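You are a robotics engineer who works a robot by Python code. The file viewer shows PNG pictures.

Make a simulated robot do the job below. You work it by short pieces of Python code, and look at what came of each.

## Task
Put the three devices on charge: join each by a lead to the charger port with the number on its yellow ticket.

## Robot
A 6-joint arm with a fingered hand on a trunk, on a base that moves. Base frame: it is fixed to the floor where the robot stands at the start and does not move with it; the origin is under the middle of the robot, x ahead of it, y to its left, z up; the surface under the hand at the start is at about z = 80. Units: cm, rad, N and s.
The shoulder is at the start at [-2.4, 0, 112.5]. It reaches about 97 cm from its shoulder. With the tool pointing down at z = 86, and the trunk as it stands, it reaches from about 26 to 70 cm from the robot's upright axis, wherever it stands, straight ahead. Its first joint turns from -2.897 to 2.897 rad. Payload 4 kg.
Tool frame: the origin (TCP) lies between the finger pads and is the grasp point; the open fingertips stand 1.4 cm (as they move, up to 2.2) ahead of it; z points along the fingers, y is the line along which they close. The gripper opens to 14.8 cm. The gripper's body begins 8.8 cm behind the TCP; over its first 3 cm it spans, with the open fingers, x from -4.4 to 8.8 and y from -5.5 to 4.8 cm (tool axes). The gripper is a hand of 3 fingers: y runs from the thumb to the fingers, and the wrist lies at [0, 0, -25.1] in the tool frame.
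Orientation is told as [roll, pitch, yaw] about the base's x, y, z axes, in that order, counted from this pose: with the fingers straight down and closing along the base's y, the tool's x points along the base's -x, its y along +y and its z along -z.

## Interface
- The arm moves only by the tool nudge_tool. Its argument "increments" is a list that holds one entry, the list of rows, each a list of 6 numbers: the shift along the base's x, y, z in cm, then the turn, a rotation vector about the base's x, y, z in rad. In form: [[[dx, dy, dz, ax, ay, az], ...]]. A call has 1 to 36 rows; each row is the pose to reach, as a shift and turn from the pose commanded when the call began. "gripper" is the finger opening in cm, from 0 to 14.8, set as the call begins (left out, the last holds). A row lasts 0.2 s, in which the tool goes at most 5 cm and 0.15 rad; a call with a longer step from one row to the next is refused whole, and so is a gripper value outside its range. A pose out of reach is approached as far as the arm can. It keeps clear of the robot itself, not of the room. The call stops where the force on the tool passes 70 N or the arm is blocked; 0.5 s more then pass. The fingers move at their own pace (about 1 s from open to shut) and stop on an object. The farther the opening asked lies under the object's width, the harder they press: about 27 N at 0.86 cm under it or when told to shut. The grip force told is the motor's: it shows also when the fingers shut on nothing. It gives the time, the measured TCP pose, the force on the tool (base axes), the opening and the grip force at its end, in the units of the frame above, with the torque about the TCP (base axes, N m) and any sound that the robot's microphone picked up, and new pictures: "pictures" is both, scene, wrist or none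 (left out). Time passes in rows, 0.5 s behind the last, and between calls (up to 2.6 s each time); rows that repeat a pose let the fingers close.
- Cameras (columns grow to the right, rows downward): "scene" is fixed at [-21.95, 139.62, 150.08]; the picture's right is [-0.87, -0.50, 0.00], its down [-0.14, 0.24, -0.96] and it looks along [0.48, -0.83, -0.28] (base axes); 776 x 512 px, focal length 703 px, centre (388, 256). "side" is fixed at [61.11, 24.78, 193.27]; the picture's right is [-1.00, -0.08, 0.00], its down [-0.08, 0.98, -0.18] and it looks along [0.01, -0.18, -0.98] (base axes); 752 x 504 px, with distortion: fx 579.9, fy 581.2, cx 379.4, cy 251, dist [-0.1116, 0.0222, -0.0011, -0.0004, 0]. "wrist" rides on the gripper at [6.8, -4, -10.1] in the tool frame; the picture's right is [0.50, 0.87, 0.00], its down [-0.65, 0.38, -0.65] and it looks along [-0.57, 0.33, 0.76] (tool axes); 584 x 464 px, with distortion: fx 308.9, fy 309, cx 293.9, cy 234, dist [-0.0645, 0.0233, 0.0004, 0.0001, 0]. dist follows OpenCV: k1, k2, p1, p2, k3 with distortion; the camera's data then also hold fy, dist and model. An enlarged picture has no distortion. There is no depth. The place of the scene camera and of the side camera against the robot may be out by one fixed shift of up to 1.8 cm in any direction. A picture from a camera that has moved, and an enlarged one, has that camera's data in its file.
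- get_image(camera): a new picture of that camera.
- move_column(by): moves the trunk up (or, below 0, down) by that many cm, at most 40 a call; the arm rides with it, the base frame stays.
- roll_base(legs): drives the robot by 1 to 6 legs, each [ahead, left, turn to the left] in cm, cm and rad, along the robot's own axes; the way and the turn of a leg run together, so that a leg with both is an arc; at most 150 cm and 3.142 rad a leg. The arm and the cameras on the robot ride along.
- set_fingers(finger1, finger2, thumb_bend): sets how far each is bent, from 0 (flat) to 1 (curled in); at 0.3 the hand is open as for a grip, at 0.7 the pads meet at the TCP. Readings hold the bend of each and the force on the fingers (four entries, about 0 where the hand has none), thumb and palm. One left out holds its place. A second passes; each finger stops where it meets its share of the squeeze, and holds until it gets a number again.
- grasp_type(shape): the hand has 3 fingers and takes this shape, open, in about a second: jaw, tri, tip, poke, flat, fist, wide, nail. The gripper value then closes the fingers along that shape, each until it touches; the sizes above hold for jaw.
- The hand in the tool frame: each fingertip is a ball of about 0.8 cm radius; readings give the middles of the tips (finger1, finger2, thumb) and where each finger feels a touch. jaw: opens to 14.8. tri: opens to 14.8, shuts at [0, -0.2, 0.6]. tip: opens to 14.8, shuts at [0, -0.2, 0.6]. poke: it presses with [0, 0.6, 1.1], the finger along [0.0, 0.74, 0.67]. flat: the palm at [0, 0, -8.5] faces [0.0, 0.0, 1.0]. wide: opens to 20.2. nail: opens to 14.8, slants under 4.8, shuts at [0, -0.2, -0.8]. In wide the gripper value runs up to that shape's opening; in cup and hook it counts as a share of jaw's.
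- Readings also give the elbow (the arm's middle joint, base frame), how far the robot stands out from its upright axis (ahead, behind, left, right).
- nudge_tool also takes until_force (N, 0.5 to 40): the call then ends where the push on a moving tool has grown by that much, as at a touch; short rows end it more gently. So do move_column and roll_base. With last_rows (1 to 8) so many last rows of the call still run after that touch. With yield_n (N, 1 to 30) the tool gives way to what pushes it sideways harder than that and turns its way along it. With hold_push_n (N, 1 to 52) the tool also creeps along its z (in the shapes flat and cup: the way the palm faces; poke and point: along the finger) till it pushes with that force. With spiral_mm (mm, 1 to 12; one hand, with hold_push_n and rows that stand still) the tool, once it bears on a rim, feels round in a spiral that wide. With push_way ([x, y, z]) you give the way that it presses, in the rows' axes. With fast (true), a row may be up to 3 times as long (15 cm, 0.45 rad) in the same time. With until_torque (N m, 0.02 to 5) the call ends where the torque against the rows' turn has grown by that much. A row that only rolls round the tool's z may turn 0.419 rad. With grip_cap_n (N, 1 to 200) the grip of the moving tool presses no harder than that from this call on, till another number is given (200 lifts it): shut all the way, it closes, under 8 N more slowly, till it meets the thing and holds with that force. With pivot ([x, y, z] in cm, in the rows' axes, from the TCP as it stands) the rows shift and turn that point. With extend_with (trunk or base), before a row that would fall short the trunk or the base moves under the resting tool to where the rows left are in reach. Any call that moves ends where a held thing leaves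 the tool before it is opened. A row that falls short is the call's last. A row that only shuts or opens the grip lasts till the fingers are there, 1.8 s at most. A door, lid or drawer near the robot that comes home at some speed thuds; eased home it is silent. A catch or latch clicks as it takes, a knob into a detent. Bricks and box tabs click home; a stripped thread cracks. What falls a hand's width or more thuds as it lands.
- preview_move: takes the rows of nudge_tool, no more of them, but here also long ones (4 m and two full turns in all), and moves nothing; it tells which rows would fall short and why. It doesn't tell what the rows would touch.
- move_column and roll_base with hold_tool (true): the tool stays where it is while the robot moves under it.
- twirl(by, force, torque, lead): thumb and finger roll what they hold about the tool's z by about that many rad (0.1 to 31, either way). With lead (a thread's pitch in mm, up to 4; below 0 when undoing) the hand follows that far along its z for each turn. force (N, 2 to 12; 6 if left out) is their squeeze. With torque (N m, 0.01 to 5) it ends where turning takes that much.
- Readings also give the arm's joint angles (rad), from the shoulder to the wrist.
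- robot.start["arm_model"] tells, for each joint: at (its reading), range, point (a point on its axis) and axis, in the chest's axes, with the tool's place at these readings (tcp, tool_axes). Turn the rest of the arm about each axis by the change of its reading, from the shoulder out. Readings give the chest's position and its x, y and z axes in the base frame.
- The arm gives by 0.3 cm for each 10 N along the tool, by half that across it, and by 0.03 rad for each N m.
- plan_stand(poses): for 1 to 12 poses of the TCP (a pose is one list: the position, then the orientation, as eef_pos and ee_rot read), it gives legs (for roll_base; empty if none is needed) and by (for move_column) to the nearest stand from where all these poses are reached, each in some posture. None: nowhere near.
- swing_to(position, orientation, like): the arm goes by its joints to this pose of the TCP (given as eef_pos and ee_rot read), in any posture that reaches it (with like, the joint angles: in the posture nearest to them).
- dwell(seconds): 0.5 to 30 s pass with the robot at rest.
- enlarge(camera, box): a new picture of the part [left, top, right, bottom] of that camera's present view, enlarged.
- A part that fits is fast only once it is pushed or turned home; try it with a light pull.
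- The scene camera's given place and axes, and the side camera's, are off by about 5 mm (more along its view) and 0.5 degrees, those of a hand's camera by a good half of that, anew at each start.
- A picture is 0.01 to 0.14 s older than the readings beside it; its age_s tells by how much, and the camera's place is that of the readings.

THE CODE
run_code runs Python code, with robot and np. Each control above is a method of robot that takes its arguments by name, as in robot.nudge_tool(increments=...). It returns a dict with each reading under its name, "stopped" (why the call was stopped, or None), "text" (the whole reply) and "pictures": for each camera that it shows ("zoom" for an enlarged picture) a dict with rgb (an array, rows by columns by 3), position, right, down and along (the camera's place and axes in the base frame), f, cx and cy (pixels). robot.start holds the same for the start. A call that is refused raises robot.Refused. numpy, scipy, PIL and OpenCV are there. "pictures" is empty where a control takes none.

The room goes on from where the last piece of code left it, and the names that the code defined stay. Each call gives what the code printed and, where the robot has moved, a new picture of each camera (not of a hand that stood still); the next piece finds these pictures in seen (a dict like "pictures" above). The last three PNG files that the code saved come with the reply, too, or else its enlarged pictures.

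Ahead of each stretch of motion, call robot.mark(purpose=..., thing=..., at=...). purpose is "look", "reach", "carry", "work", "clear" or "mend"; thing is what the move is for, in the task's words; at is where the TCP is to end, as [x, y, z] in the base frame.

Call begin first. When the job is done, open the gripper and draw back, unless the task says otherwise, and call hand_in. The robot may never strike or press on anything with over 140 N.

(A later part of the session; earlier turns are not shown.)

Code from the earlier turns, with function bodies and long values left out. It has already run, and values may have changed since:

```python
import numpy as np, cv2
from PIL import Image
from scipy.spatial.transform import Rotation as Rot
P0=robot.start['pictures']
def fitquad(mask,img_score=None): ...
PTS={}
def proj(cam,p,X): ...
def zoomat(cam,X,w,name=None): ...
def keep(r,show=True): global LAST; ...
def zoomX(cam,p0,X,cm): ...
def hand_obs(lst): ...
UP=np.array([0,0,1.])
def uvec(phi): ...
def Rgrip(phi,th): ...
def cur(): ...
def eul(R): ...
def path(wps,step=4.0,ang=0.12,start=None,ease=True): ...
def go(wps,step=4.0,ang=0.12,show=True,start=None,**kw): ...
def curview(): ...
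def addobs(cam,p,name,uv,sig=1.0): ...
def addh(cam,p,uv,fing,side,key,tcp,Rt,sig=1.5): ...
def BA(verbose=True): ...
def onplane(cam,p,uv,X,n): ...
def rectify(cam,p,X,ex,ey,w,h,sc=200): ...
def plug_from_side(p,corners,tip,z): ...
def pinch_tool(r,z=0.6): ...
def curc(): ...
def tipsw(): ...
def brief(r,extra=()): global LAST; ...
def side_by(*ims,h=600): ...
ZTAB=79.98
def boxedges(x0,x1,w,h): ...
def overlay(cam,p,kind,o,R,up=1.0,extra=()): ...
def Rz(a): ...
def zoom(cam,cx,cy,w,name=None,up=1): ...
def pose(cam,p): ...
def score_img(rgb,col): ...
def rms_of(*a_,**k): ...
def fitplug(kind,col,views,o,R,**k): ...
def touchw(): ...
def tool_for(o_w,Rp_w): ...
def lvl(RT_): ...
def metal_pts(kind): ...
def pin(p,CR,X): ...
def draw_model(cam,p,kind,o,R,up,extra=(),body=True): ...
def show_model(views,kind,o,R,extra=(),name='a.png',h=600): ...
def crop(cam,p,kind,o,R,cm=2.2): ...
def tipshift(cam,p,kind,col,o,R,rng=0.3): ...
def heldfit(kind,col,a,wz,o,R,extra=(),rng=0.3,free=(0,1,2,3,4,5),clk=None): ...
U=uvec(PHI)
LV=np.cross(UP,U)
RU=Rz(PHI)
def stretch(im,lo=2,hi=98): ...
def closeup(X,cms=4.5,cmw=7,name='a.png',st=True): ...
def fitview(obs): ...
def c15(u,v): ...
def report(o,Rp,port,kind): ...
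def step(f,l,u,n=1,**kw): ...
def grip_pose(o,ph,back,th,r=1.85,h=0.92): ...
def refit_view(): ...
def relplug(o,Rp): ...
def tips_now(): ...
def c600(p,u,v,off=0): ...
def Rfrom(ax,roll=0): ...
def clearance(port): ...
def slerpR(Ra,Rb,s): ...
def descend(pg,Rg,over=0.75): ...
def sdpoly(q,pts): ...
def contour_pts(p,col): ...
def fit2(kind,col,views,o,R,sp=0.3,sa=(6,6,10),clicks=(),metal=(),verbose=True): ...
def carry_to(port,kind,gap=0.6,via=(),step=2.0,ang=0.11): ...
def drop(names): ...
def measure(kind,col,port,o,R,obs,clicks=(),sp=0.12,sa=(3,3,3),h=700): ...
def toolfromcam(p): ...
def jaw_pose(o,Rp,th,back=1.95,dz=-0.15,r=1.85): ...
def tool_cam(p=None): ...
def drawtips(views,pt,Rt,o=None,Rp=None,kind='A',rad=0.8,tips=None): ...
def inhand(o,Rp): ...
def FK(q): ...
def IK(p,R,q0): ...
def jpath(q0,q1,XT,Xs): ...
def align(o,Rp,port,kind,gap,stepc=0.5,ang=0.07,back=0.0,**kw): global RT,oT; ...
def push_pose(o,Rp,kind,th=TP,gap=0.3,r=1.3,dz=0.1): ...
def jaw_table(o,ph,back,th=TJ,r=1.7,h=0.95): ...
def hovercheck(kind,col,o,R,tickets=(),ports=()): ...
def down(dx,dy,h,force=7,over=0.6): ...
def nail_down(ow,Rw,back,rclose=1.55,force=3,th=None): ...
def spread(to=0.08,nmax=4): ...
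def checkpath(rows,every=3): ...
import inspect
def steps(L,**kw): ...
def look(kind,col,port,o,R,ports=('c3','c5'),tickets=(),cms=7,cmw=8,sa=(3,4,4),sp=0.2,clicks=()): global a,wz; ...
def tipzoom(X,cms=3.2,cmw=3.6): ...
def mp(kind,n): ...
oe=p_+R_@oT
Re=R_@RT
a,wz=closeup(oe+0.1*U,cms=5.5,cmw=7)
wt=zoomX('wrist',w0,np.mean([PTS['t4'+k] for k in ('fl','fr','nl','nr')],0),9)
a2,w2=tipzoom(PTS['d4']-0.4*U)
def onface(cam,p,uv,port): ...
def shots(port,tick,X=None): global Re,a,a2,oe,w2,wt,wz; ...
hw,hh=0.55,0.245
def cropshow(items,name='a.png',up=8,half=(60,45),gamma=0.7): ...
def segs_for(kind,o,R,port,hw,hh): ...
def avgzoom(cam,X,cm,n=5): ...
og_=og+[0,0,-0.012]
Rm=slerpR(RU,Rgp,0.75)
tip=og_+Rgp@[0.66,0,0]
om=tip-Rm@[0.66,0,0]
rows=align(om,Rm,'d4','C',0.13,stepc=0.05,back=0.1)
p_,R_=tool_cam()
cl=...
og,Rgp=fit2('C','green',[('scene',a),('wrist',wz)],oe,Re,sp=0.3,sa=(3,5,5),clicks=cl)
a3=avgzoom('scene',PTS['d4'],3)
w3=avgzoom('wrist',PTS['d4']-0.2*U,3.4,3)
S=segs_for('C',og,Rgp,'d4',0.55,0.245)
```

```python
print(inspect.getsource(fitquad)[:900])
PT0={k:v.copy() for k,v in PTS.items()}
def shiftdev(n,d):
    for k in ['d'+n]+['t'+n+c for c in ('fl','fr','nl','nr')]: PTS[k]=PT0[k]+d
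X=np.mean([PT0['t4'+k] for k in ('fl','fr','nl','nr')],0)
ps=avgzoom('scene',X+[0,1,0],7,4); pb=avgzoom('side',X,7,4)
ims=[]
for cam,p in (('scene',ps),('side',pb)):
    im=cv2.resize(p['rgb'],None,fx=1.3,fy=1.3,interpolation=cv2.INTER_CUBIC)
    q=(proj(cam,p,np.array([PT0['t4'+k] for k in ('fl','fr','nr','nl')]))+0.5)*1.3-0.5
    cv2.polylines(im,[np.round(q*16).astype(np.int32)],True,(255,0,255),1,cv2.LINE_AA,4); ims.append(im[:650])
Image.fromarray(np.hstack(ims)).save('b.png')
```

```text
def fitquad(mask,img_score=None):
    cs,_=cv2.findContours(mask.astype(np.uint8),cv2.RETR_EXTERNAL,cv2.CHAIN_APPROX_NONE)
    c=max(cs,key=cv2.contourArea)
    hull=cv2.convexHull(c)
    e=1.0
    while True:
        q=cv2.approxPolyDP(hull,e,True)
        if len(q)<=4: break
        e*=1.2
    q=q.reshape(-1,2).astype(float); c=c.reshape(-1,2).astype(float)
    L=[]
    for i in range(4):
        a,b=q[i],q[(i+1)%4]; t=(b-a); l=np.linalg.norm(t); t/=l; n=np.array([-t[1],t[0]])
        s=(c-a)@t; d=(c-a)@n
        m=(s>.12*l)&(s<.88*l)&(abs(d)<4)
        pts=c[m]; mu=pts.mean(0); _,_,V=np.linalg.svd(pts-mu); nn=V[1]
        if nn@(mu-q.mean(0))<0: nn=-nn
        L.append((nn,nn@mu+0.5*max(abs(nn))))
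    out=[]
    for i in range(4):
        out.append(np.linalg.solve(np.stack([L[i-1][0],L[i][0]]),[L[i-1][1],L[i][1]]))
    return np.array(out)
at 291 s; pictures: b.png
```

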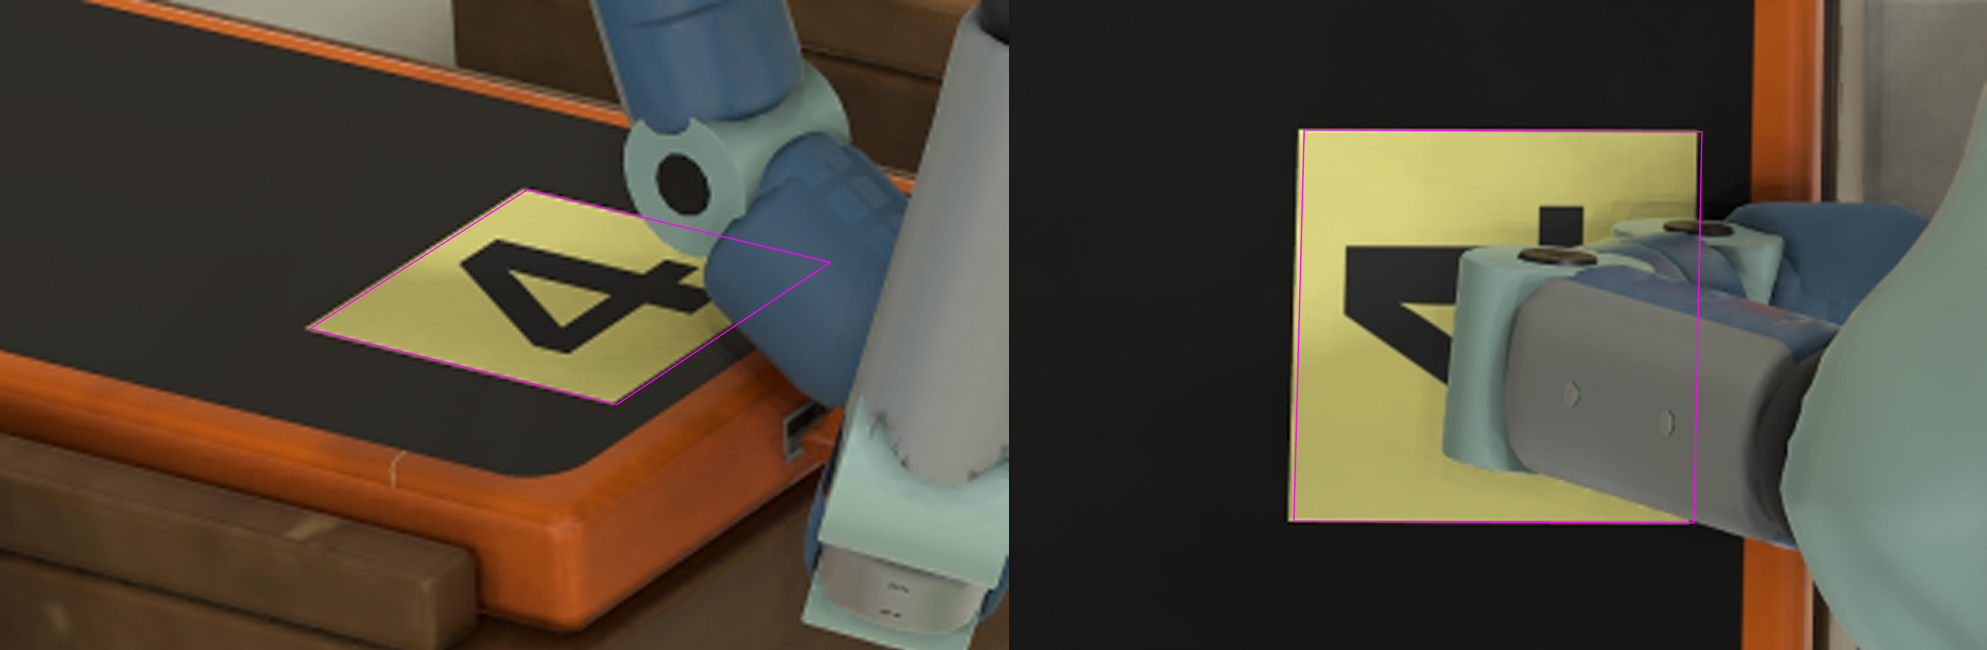

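```python
shiftdev('4',0.048*U)
fitview([(wt,PTS['t4nl'],c15(198,341)),(wt,PTS['t4fl'],c15(505,81)),(wt,PTS['t4fr'],c15(607,360))])
cl=[('wrist',w2,mp('C','tlf'),c15(444,222)),('wrist',w2,mp('C','tlc'),c15(411,245)),('scene',a2,mp('C','tlf'),c15(501,389)),('scene',a2,[-2.9,0,0],c15(875,476))]
og,Rgp=fit2('C','green',[('scene',a),('wrist',wz)],oe,Re,sp=0.3,sa=(3,5,5),clicks=cl); report(og,Rgp,'d4','C'); inhand(og,Rgp)
S=segs_for('C',og,Rgp,'d4',0.55,0.245)
cropshow([('scene',a3,PTS['d4'],S),('wrist',w3,PTS['d4']+0.2*LV-0.2*U,S)],name='b.png')
show_model([('scene',a2),('wrist',wz)],'C',og,Rgp,extra=[og+Rgp@[-2.9,0,0]],h=700)
```

```text
view e [ 0.127 -0.116 -0.009  0.     0.001 -0.   ] res [ 0.015 -0.001 -0.007 -0.005 -0.004  0.006]
plug o [67.259 36.56  84.094] rpy [ 2.3 -3.3  7.5] sd [0.01 0.02 0.02] [2.2 0.7 0.8] n,rms [(13, 0.03), (40, 0.01)] clk [-0.    0.01  0.01 -0.01 -0.01  0.   -0.01 -0.  ]
tip rel. port (ahead,left,up) [-0.098  0.119 -0.041] angles rel [ 2.3 -3.3  3.2]
tips [[0.18, -0.17, 1.4], [-1.64, -1.17, 0.7], [-1.3, 1.42, 0.51]]
touch [[-1.5, -0.6, 0.03], [-1.36, 0.58, -0.15]]
hand rel [ -4.1 -18.6  -6.4]
at 291 s; pictures: b.png, a.png
```

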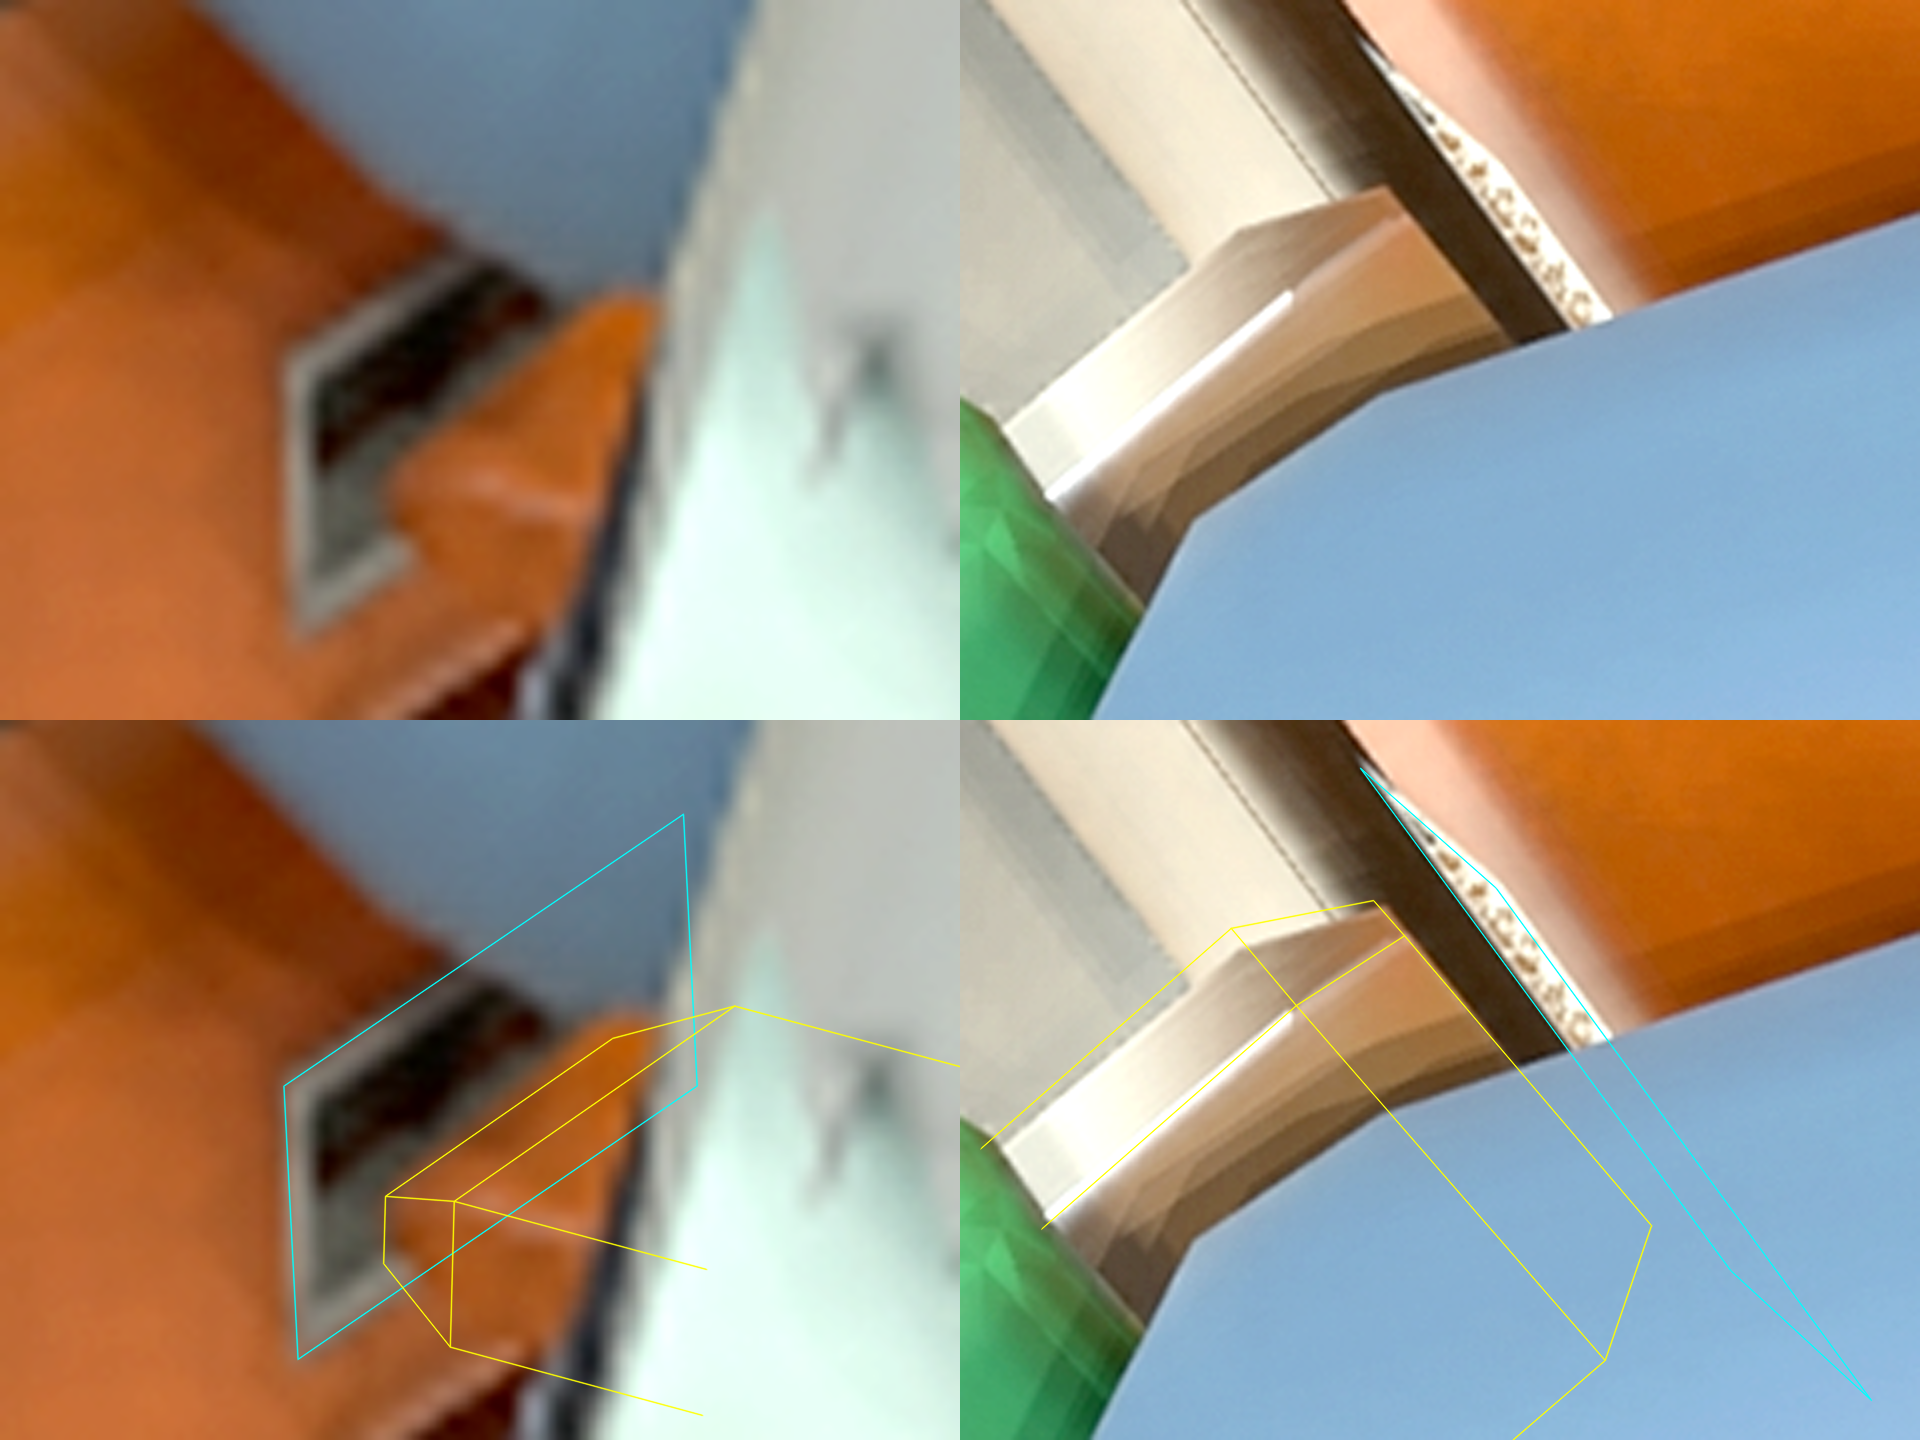

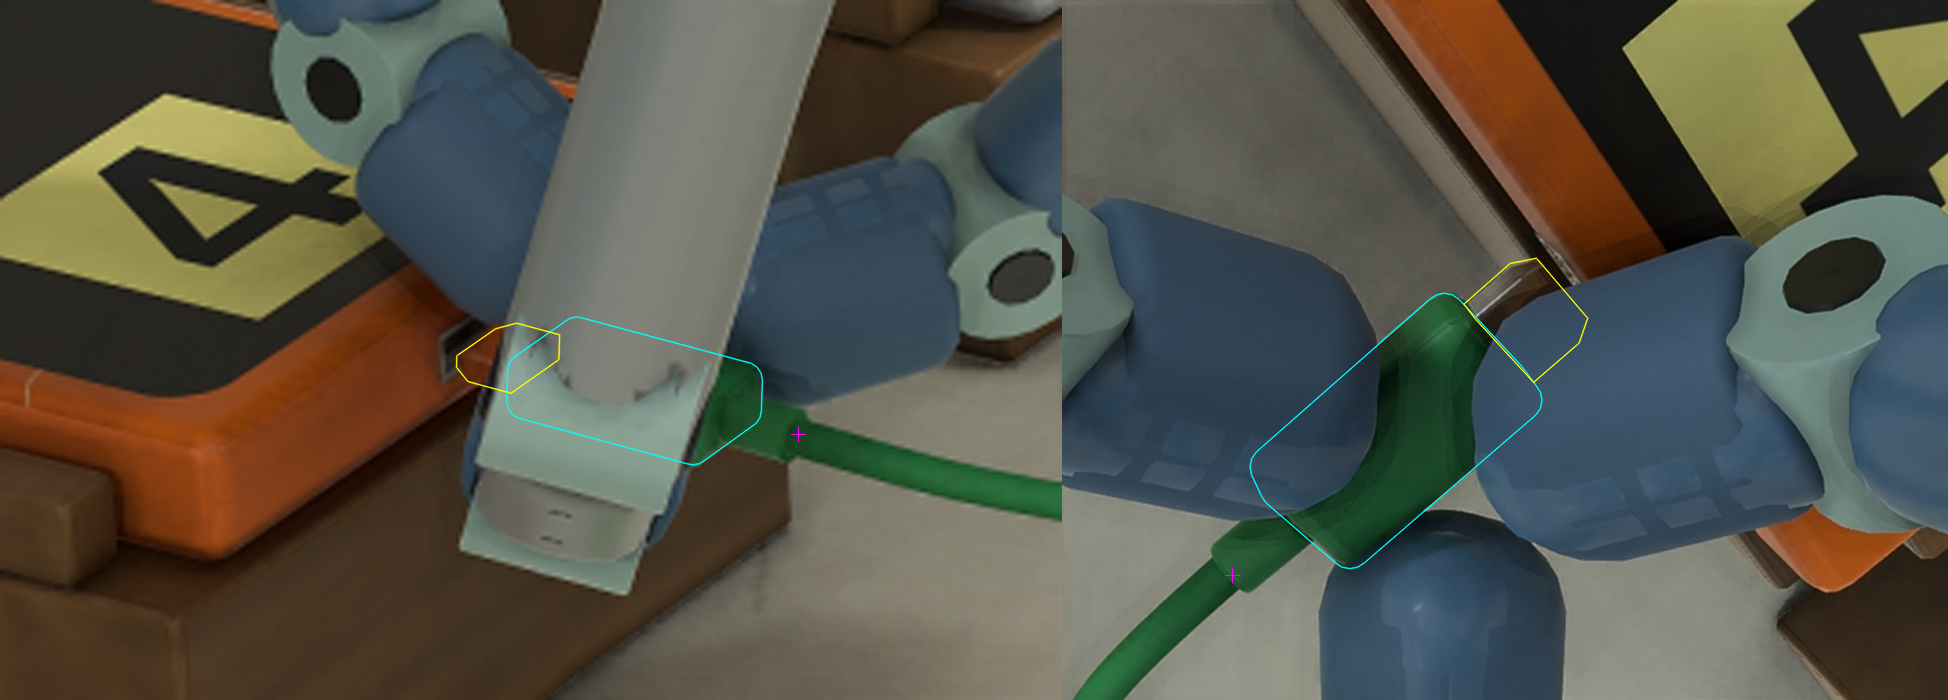

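```python
p_,R_=tool_cam(); oT=R_.T@(og-p_); RT=R_.T@Rgp
r=steps([(0.0,-0.06,0.015),(0.02,-0.12,0.03)])
shots('d4','t4')
a3=avgzoom('scene',PTS['d4'],3); w3=avgzoom('wrist',PTS['d4']-0.2*U,3.4,3)
```

```text
{'t': 292.2, 'eef_pos': [66.6, 36.24, 84.15], 'ee_rot': [0.213, 0.314, -2.584], 'contact_force': [-0.5, -0.3, 0.2], 'wrist_torque': [0.01, -0.01, 0.04], 'gripper_force': 3.5, 'bend': [0.74, 0.71, 0.59], 'finger forces': [0.0, 2.6, 0.1, 0.0, 2.4, 0.1], 'fingertips': [[0.91, 0.62, -0.95], [-1.27, 0.73, -0.74], [0.03, -1.54, -0.73]], 'touch': [None, [-1.07, 0.13, -0.1], [-0.44, -0.99, -0.08]]}
at 292 s; pictures: scene, wrist, side, b.png, s.png, w.png
```

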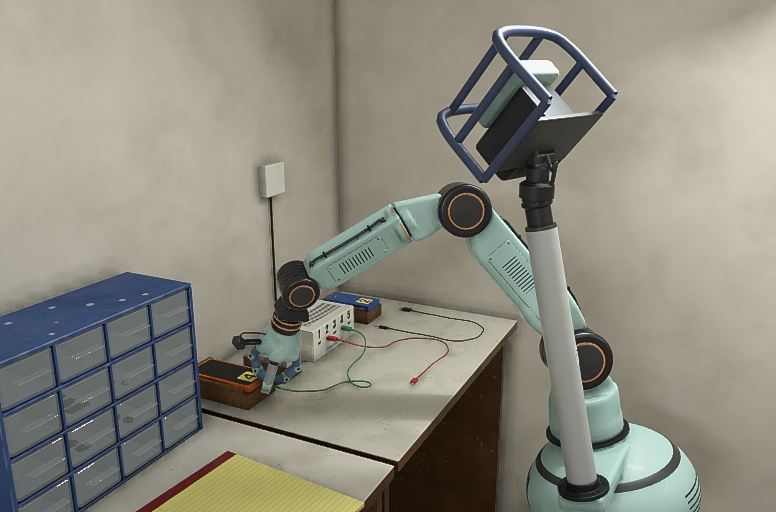

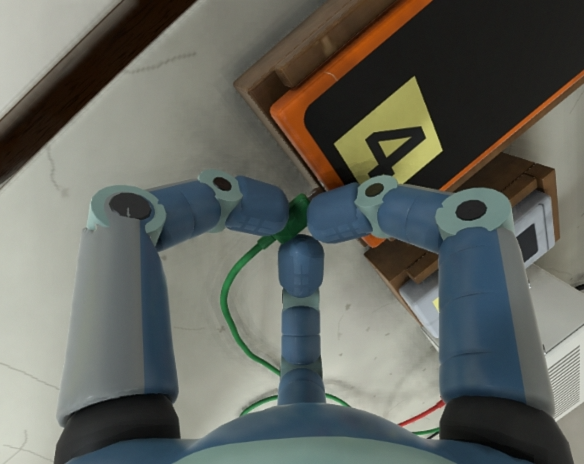

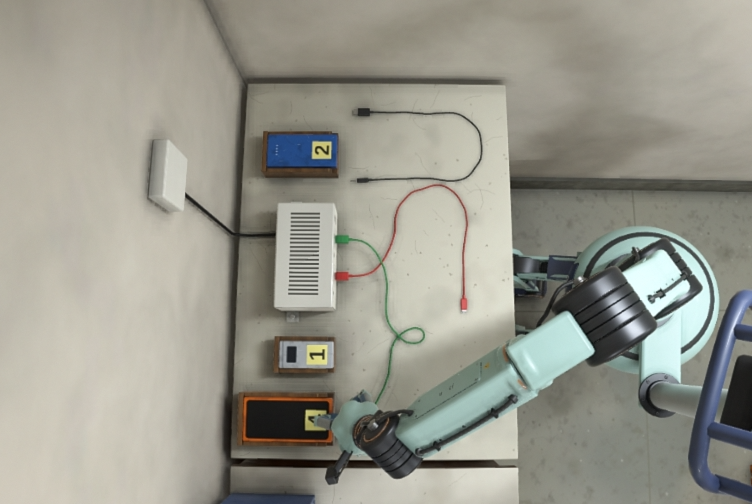

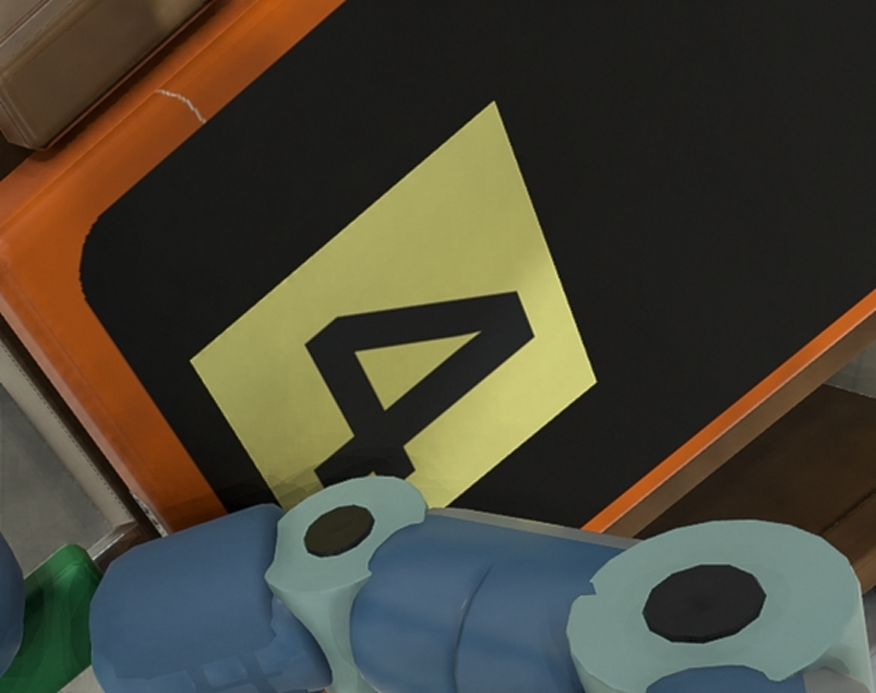

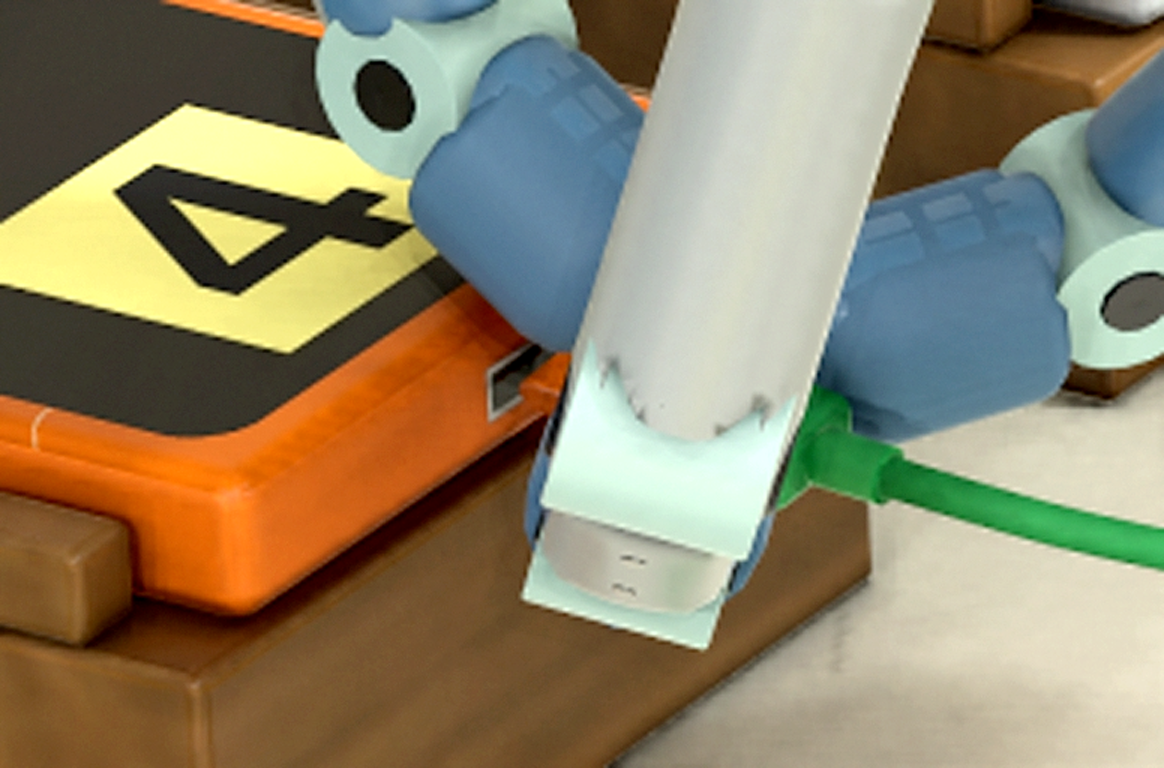

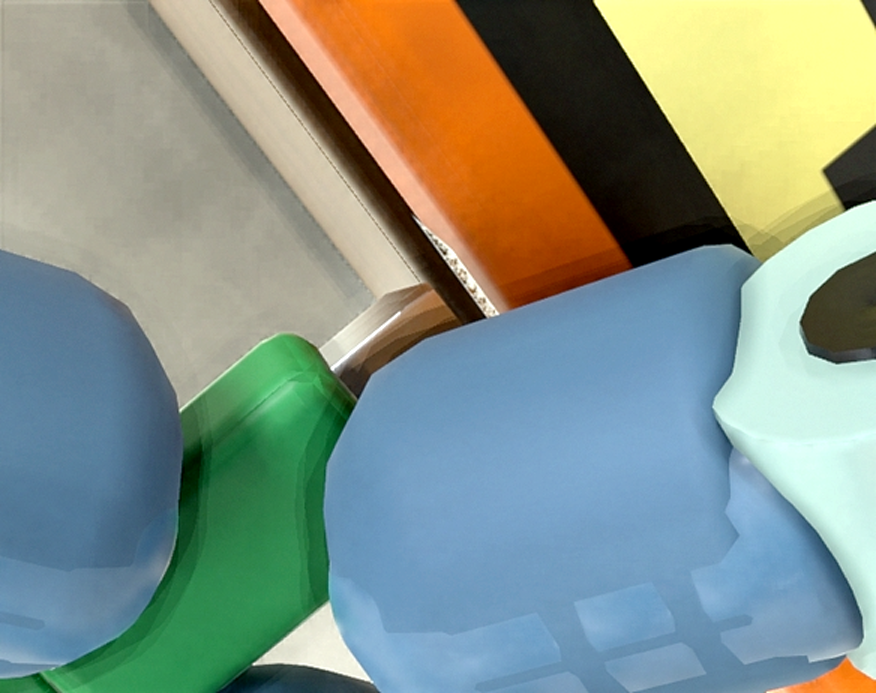

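```python
fitview([(wt,PTS['t4nl'],c15(190,360)),(wt,PTS['t4fl'],c15(495,101)),(wt,PTS['t4fr'],c15(597,381))])
cl=[('wrist',w2,mp('C','tlf'),c15(434,289)),('wrist',w2,mp('C','tlc'),c15(401,312)),('scene',a2,mp('C','tlf'),c15(520,385)),('scene',a2,[-2.9,0,0],c15(894,474))]
og,Rgp=fit2('C','green',[('scene',a),('wrist',wz)],oe,RU@Rot.from_euler('xyz',[-1,-3,3],degrees=True).as_matrix(),sp=0.3,sa=(1.5,5,5),clicks=cl); report(og,Rgp,'d4','C'); inhand(og,Rgp)
S=segs_for('C',og,Rgp,'d4',0.55,0.245)
cropshow([('scene',a3,PTS['d4'],S),('wrist',w3,PTS['d4']+0.2*LV-0.2*U,S)],name='b.png')
```

```text
view e [ 0.257 -0.007 -0.035  0.     0.001 -0.   ] res [ 0.015 -0.001 -0.007 -0.003 -0.003  0.001]
plug o [67.203 36.419 84.123] rpy [-0.1 -3.8  7.1] sd [0.01 0.02 0.02] [1.4 0.7 0.8] n,rms [(12, 0.023), (41, 0.009)] clk [-0.01  0.    0.   -0.02  0.   -0.   -0.01  0.  ]
tip rel. port (ahead,left,up) [-0.164 -0.022 -0.006] angles rel [-0.1 -3.8  2.8]
tips [[0.22, -0.22, 1.41], [-1.6, -1.21, 0.68], [-1.28, 1.39, 0.6]]
touch [[-1.45, -0.62, 0.02], [-1.3, 0.66, -0.04]]
hand rel [ -1.6 -17.8  -6.7]
at 292 s; pictures: b.png
```

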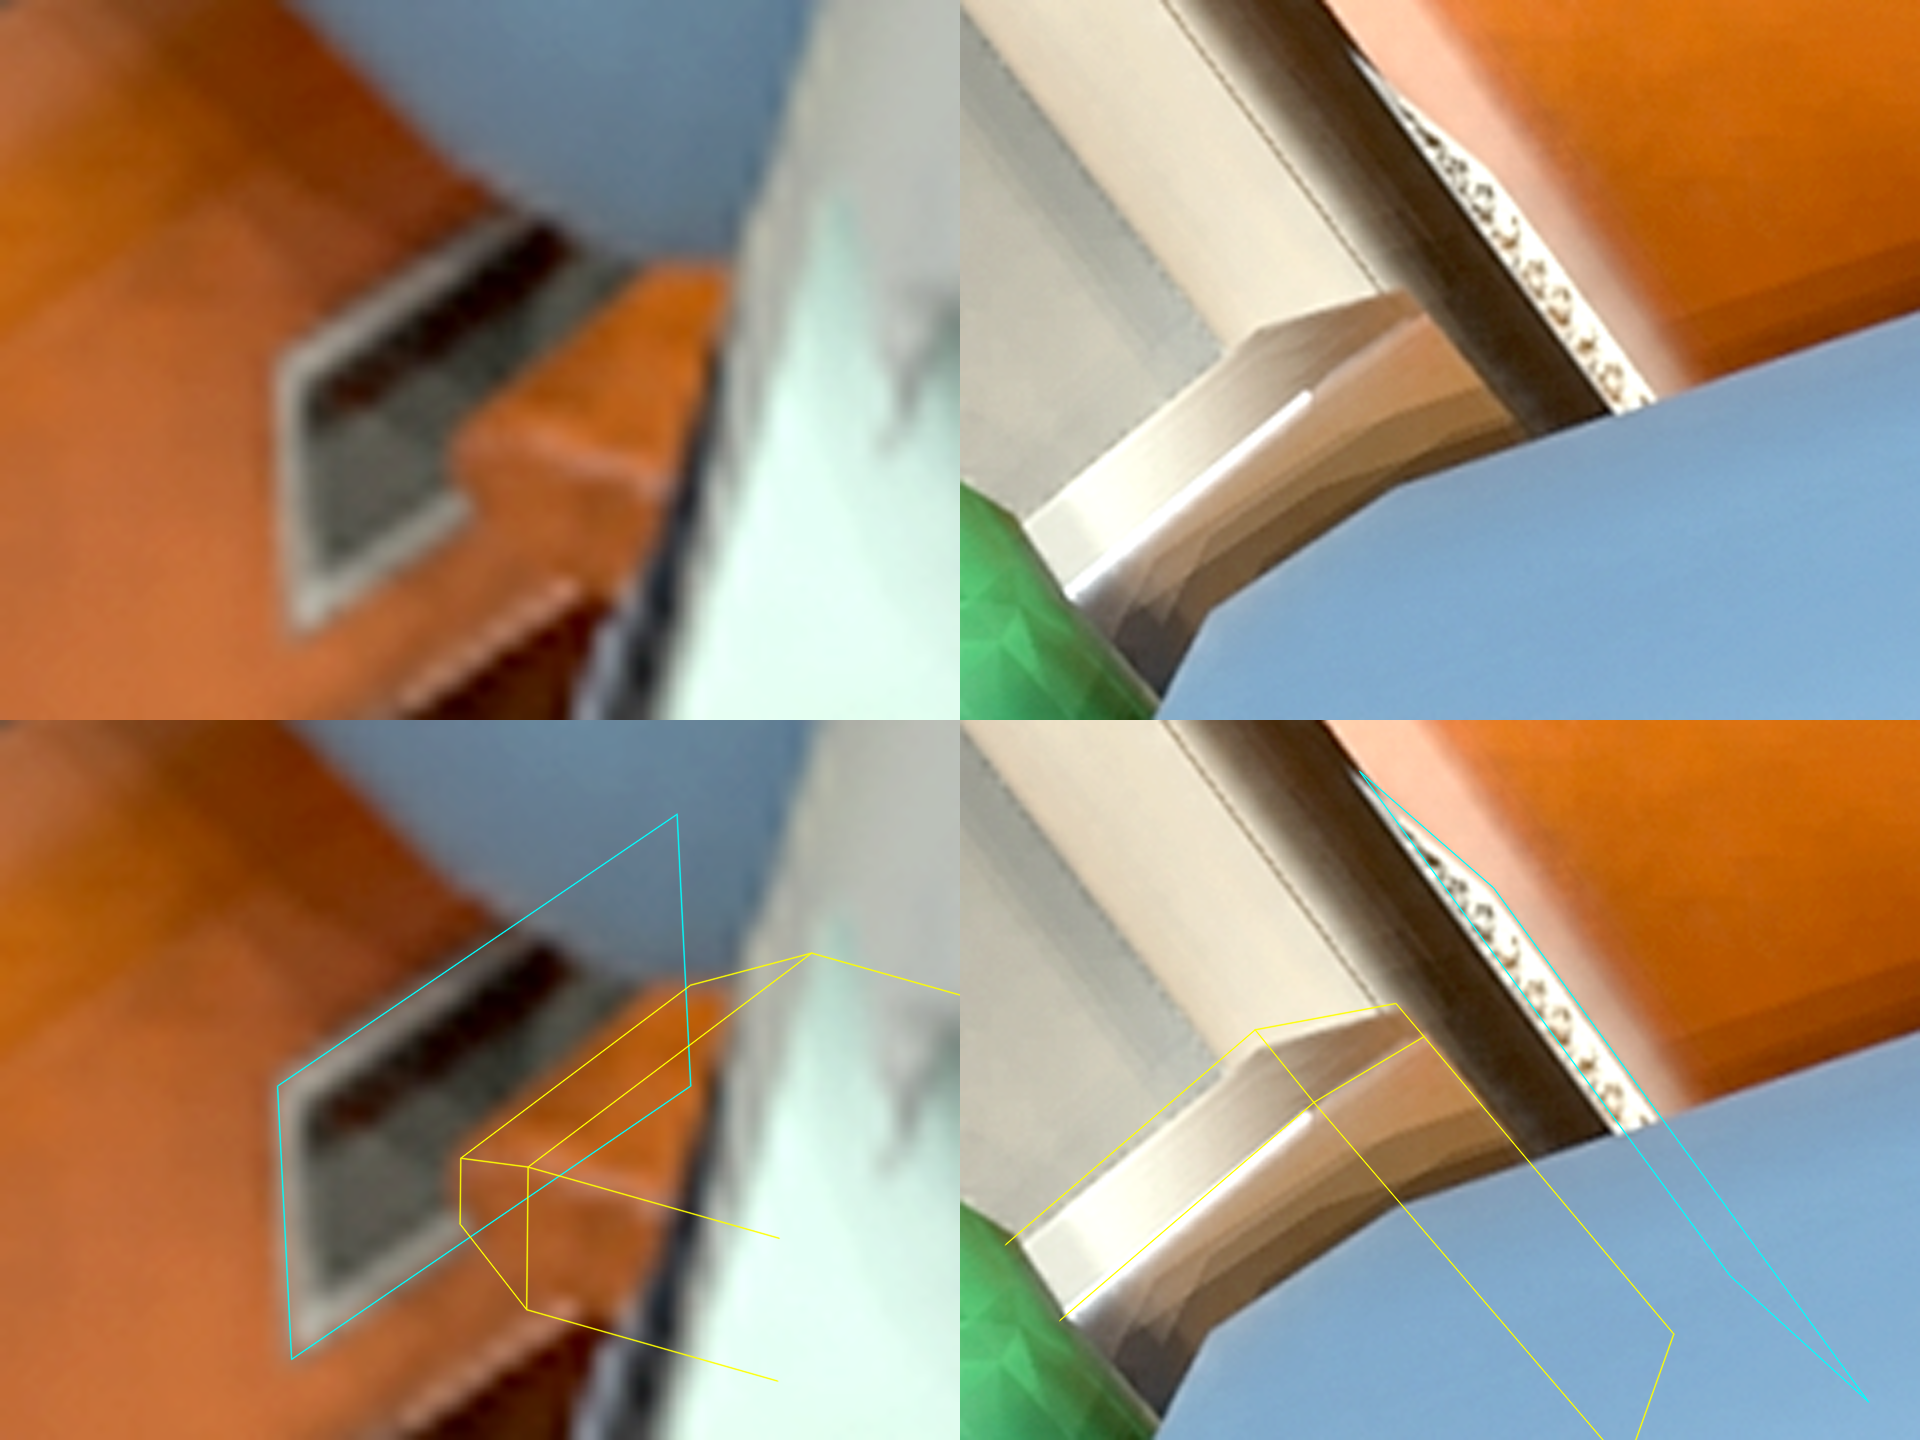

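```python
p_,R_=tool_cam(); oT=R_.T@(og-p_); RT=R_.T@Rgp
r=steps([(0.08,-0.005,0.01),(0.17,-0.01,0.02),(0.25,-0.01,0.02),(0.31,-0.01,0.02)],until_force=2.5)
shots('d4','t4')
a3=avgzoom('scene',PTS['d4'],3); w3=avgzoom('wrist',PTS['d4']-0.2*U,3.4,3)
```

```text
{'t': 293.4, 'eef_pos': [66.78, 36.31, 84.45], 'ee_rot': [0.213, 0.314, -2.584], 'contact_force': [-1.1, -1.1, 0.0], 'wrist_torque': [0.03, 0.04, -0.02], 'gripper_force': 3.0, 'bend': [0.74, 0.71, 0.59], 'finger forces': [0.0, 2.8, 0.0, 0.1, 2.6, 0.1], 'fingertips': [[0.91, 0.62, -0.95], [-1.27, 0.73, -0.74], [0.03, -1.54, -0.73]], 'touch': [None, [-1.01, 0.15, -0.09], [-0.49, -1.0, -0.02]]}
at 294 s; pictures: scene, wrist, side, b.png, s.png, w.png
```

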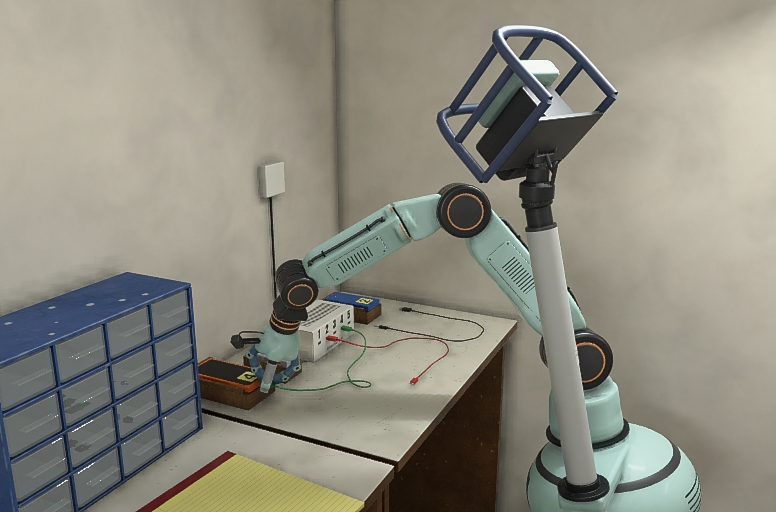

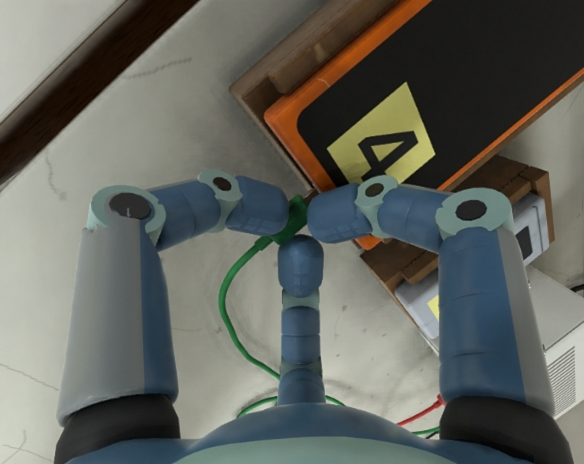

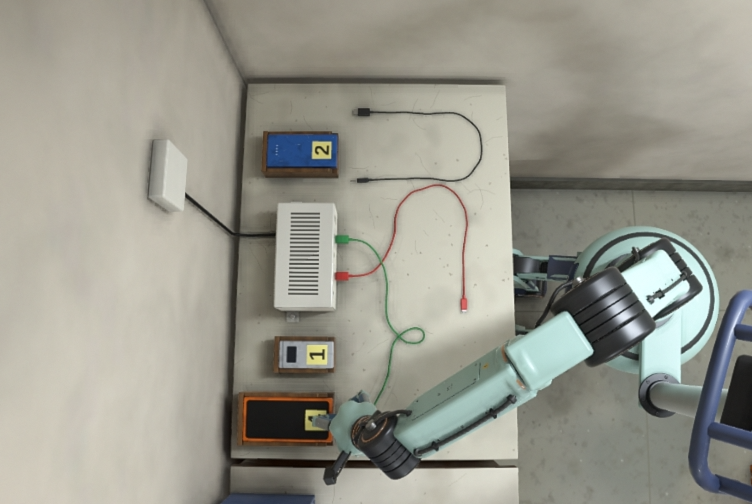

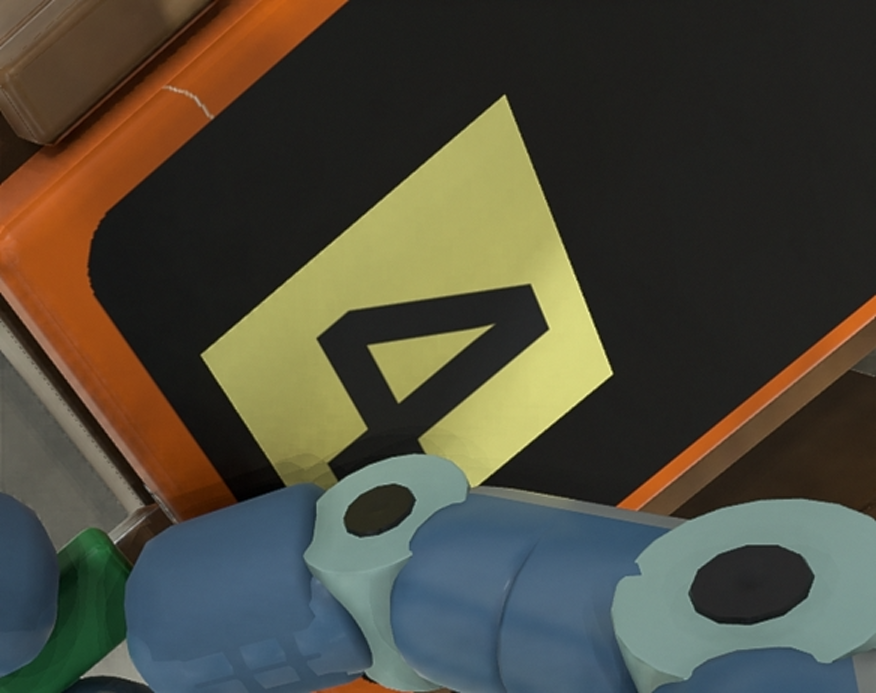

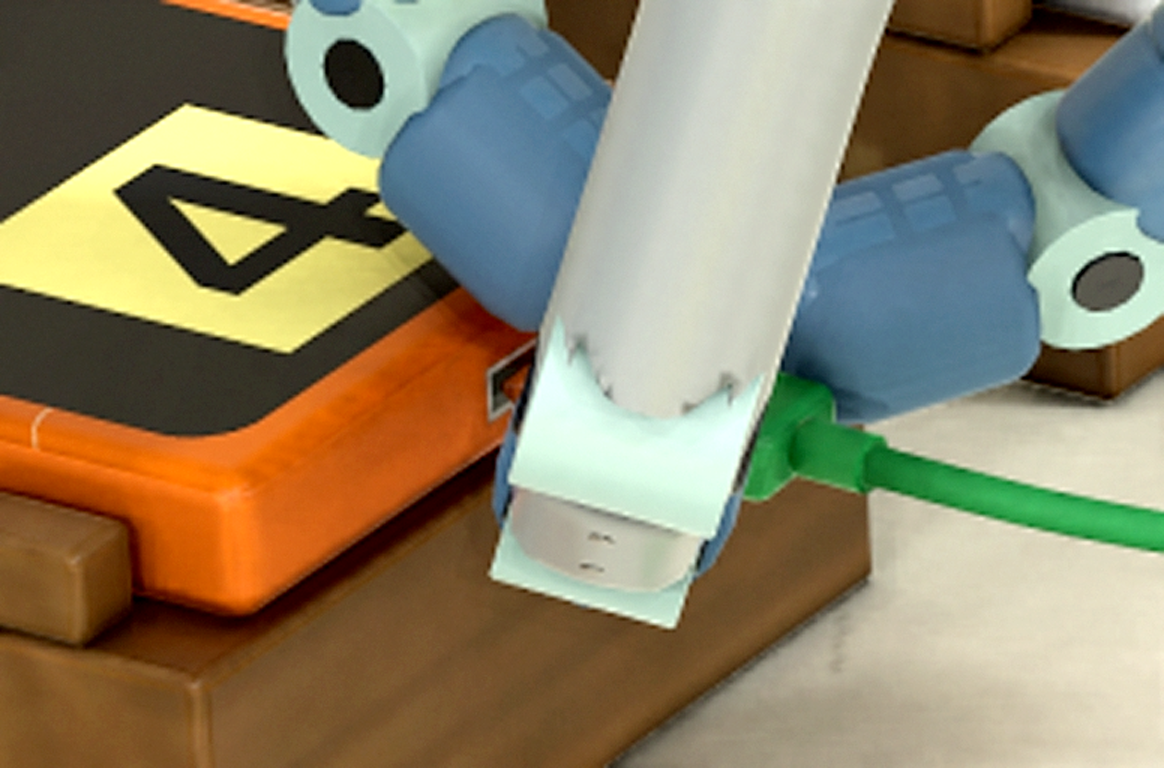

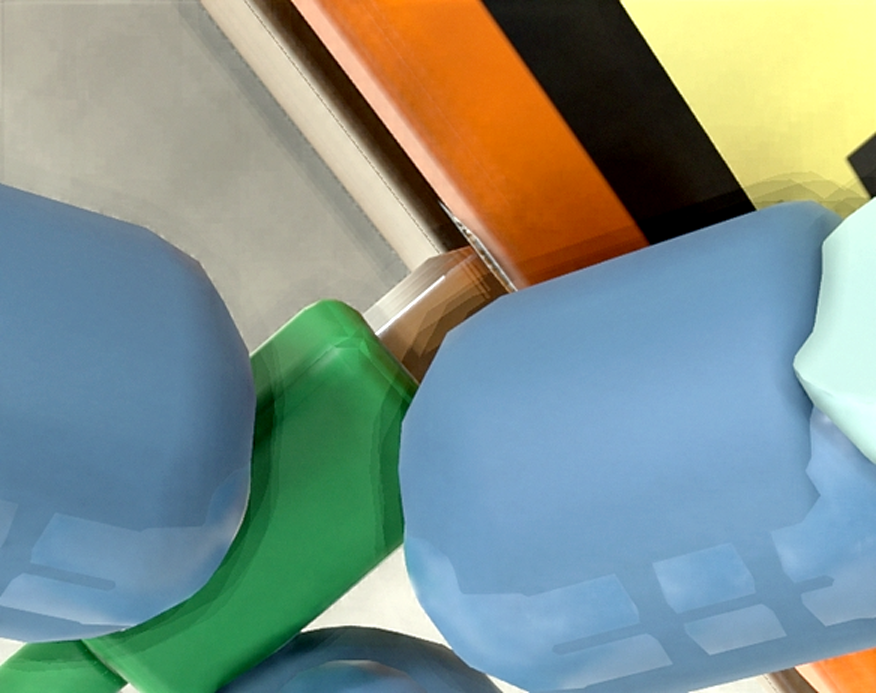

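```python
orc0=np.array([44.5,13.9,ZTAB+0.33])
ar=avgzoom('scene',orc0,5,3); br=avgzoom('side',orc0,5,3)
orc,Rrc=fit2('C','red',[('scene',ar),('side',br)],orc0,Rz(np.radians(92)),sp=np.array([0.8,0.8,0.01]),sa=(0.3,0.3,15))
show_model([('scene',ar),('side',br)],'C',orc,Rrc,h=700)
ims=[]
for n in ('d2','d1','c3'):
    p=avgzoom('scene',PTS[n],3,4); c=proj('scene',p,PTS[n])[0].astype(int)
    im=cv2.resize(stretch(p['rgb'][c[1]-60:c[1]+60,c[0]-60:c[0]+60]),None,fx=5,fy=5,interpolation=cv2.INTER_CUBIC)
    q=(proj('scene',p,np.array([PTS[n]+a_*0.55*LV+b_*0.245*UP for a_,b_ in ((1,1),(-1,1),(-1,-1),(1,-1))]))-(c-60)+0.5)*5-0.5
    cv2.polylines(im,[np.round(q*16).astype(np.int32)],True,(255,0,255),1,cv2.LINE_AA,4); ims.append(im)
Image.fromarray(np.hstack(ims)).save('b.png')
```

```text
plug o [44.312 13.832 80.326] rpy [-0.   0.  94.3] sd [0.01 0.01 0.01] [0.3 0.3 0.4] n,rms [(84, 0.038), (133, 0.009)] clk []
at 294 s; pictures: b.png
```

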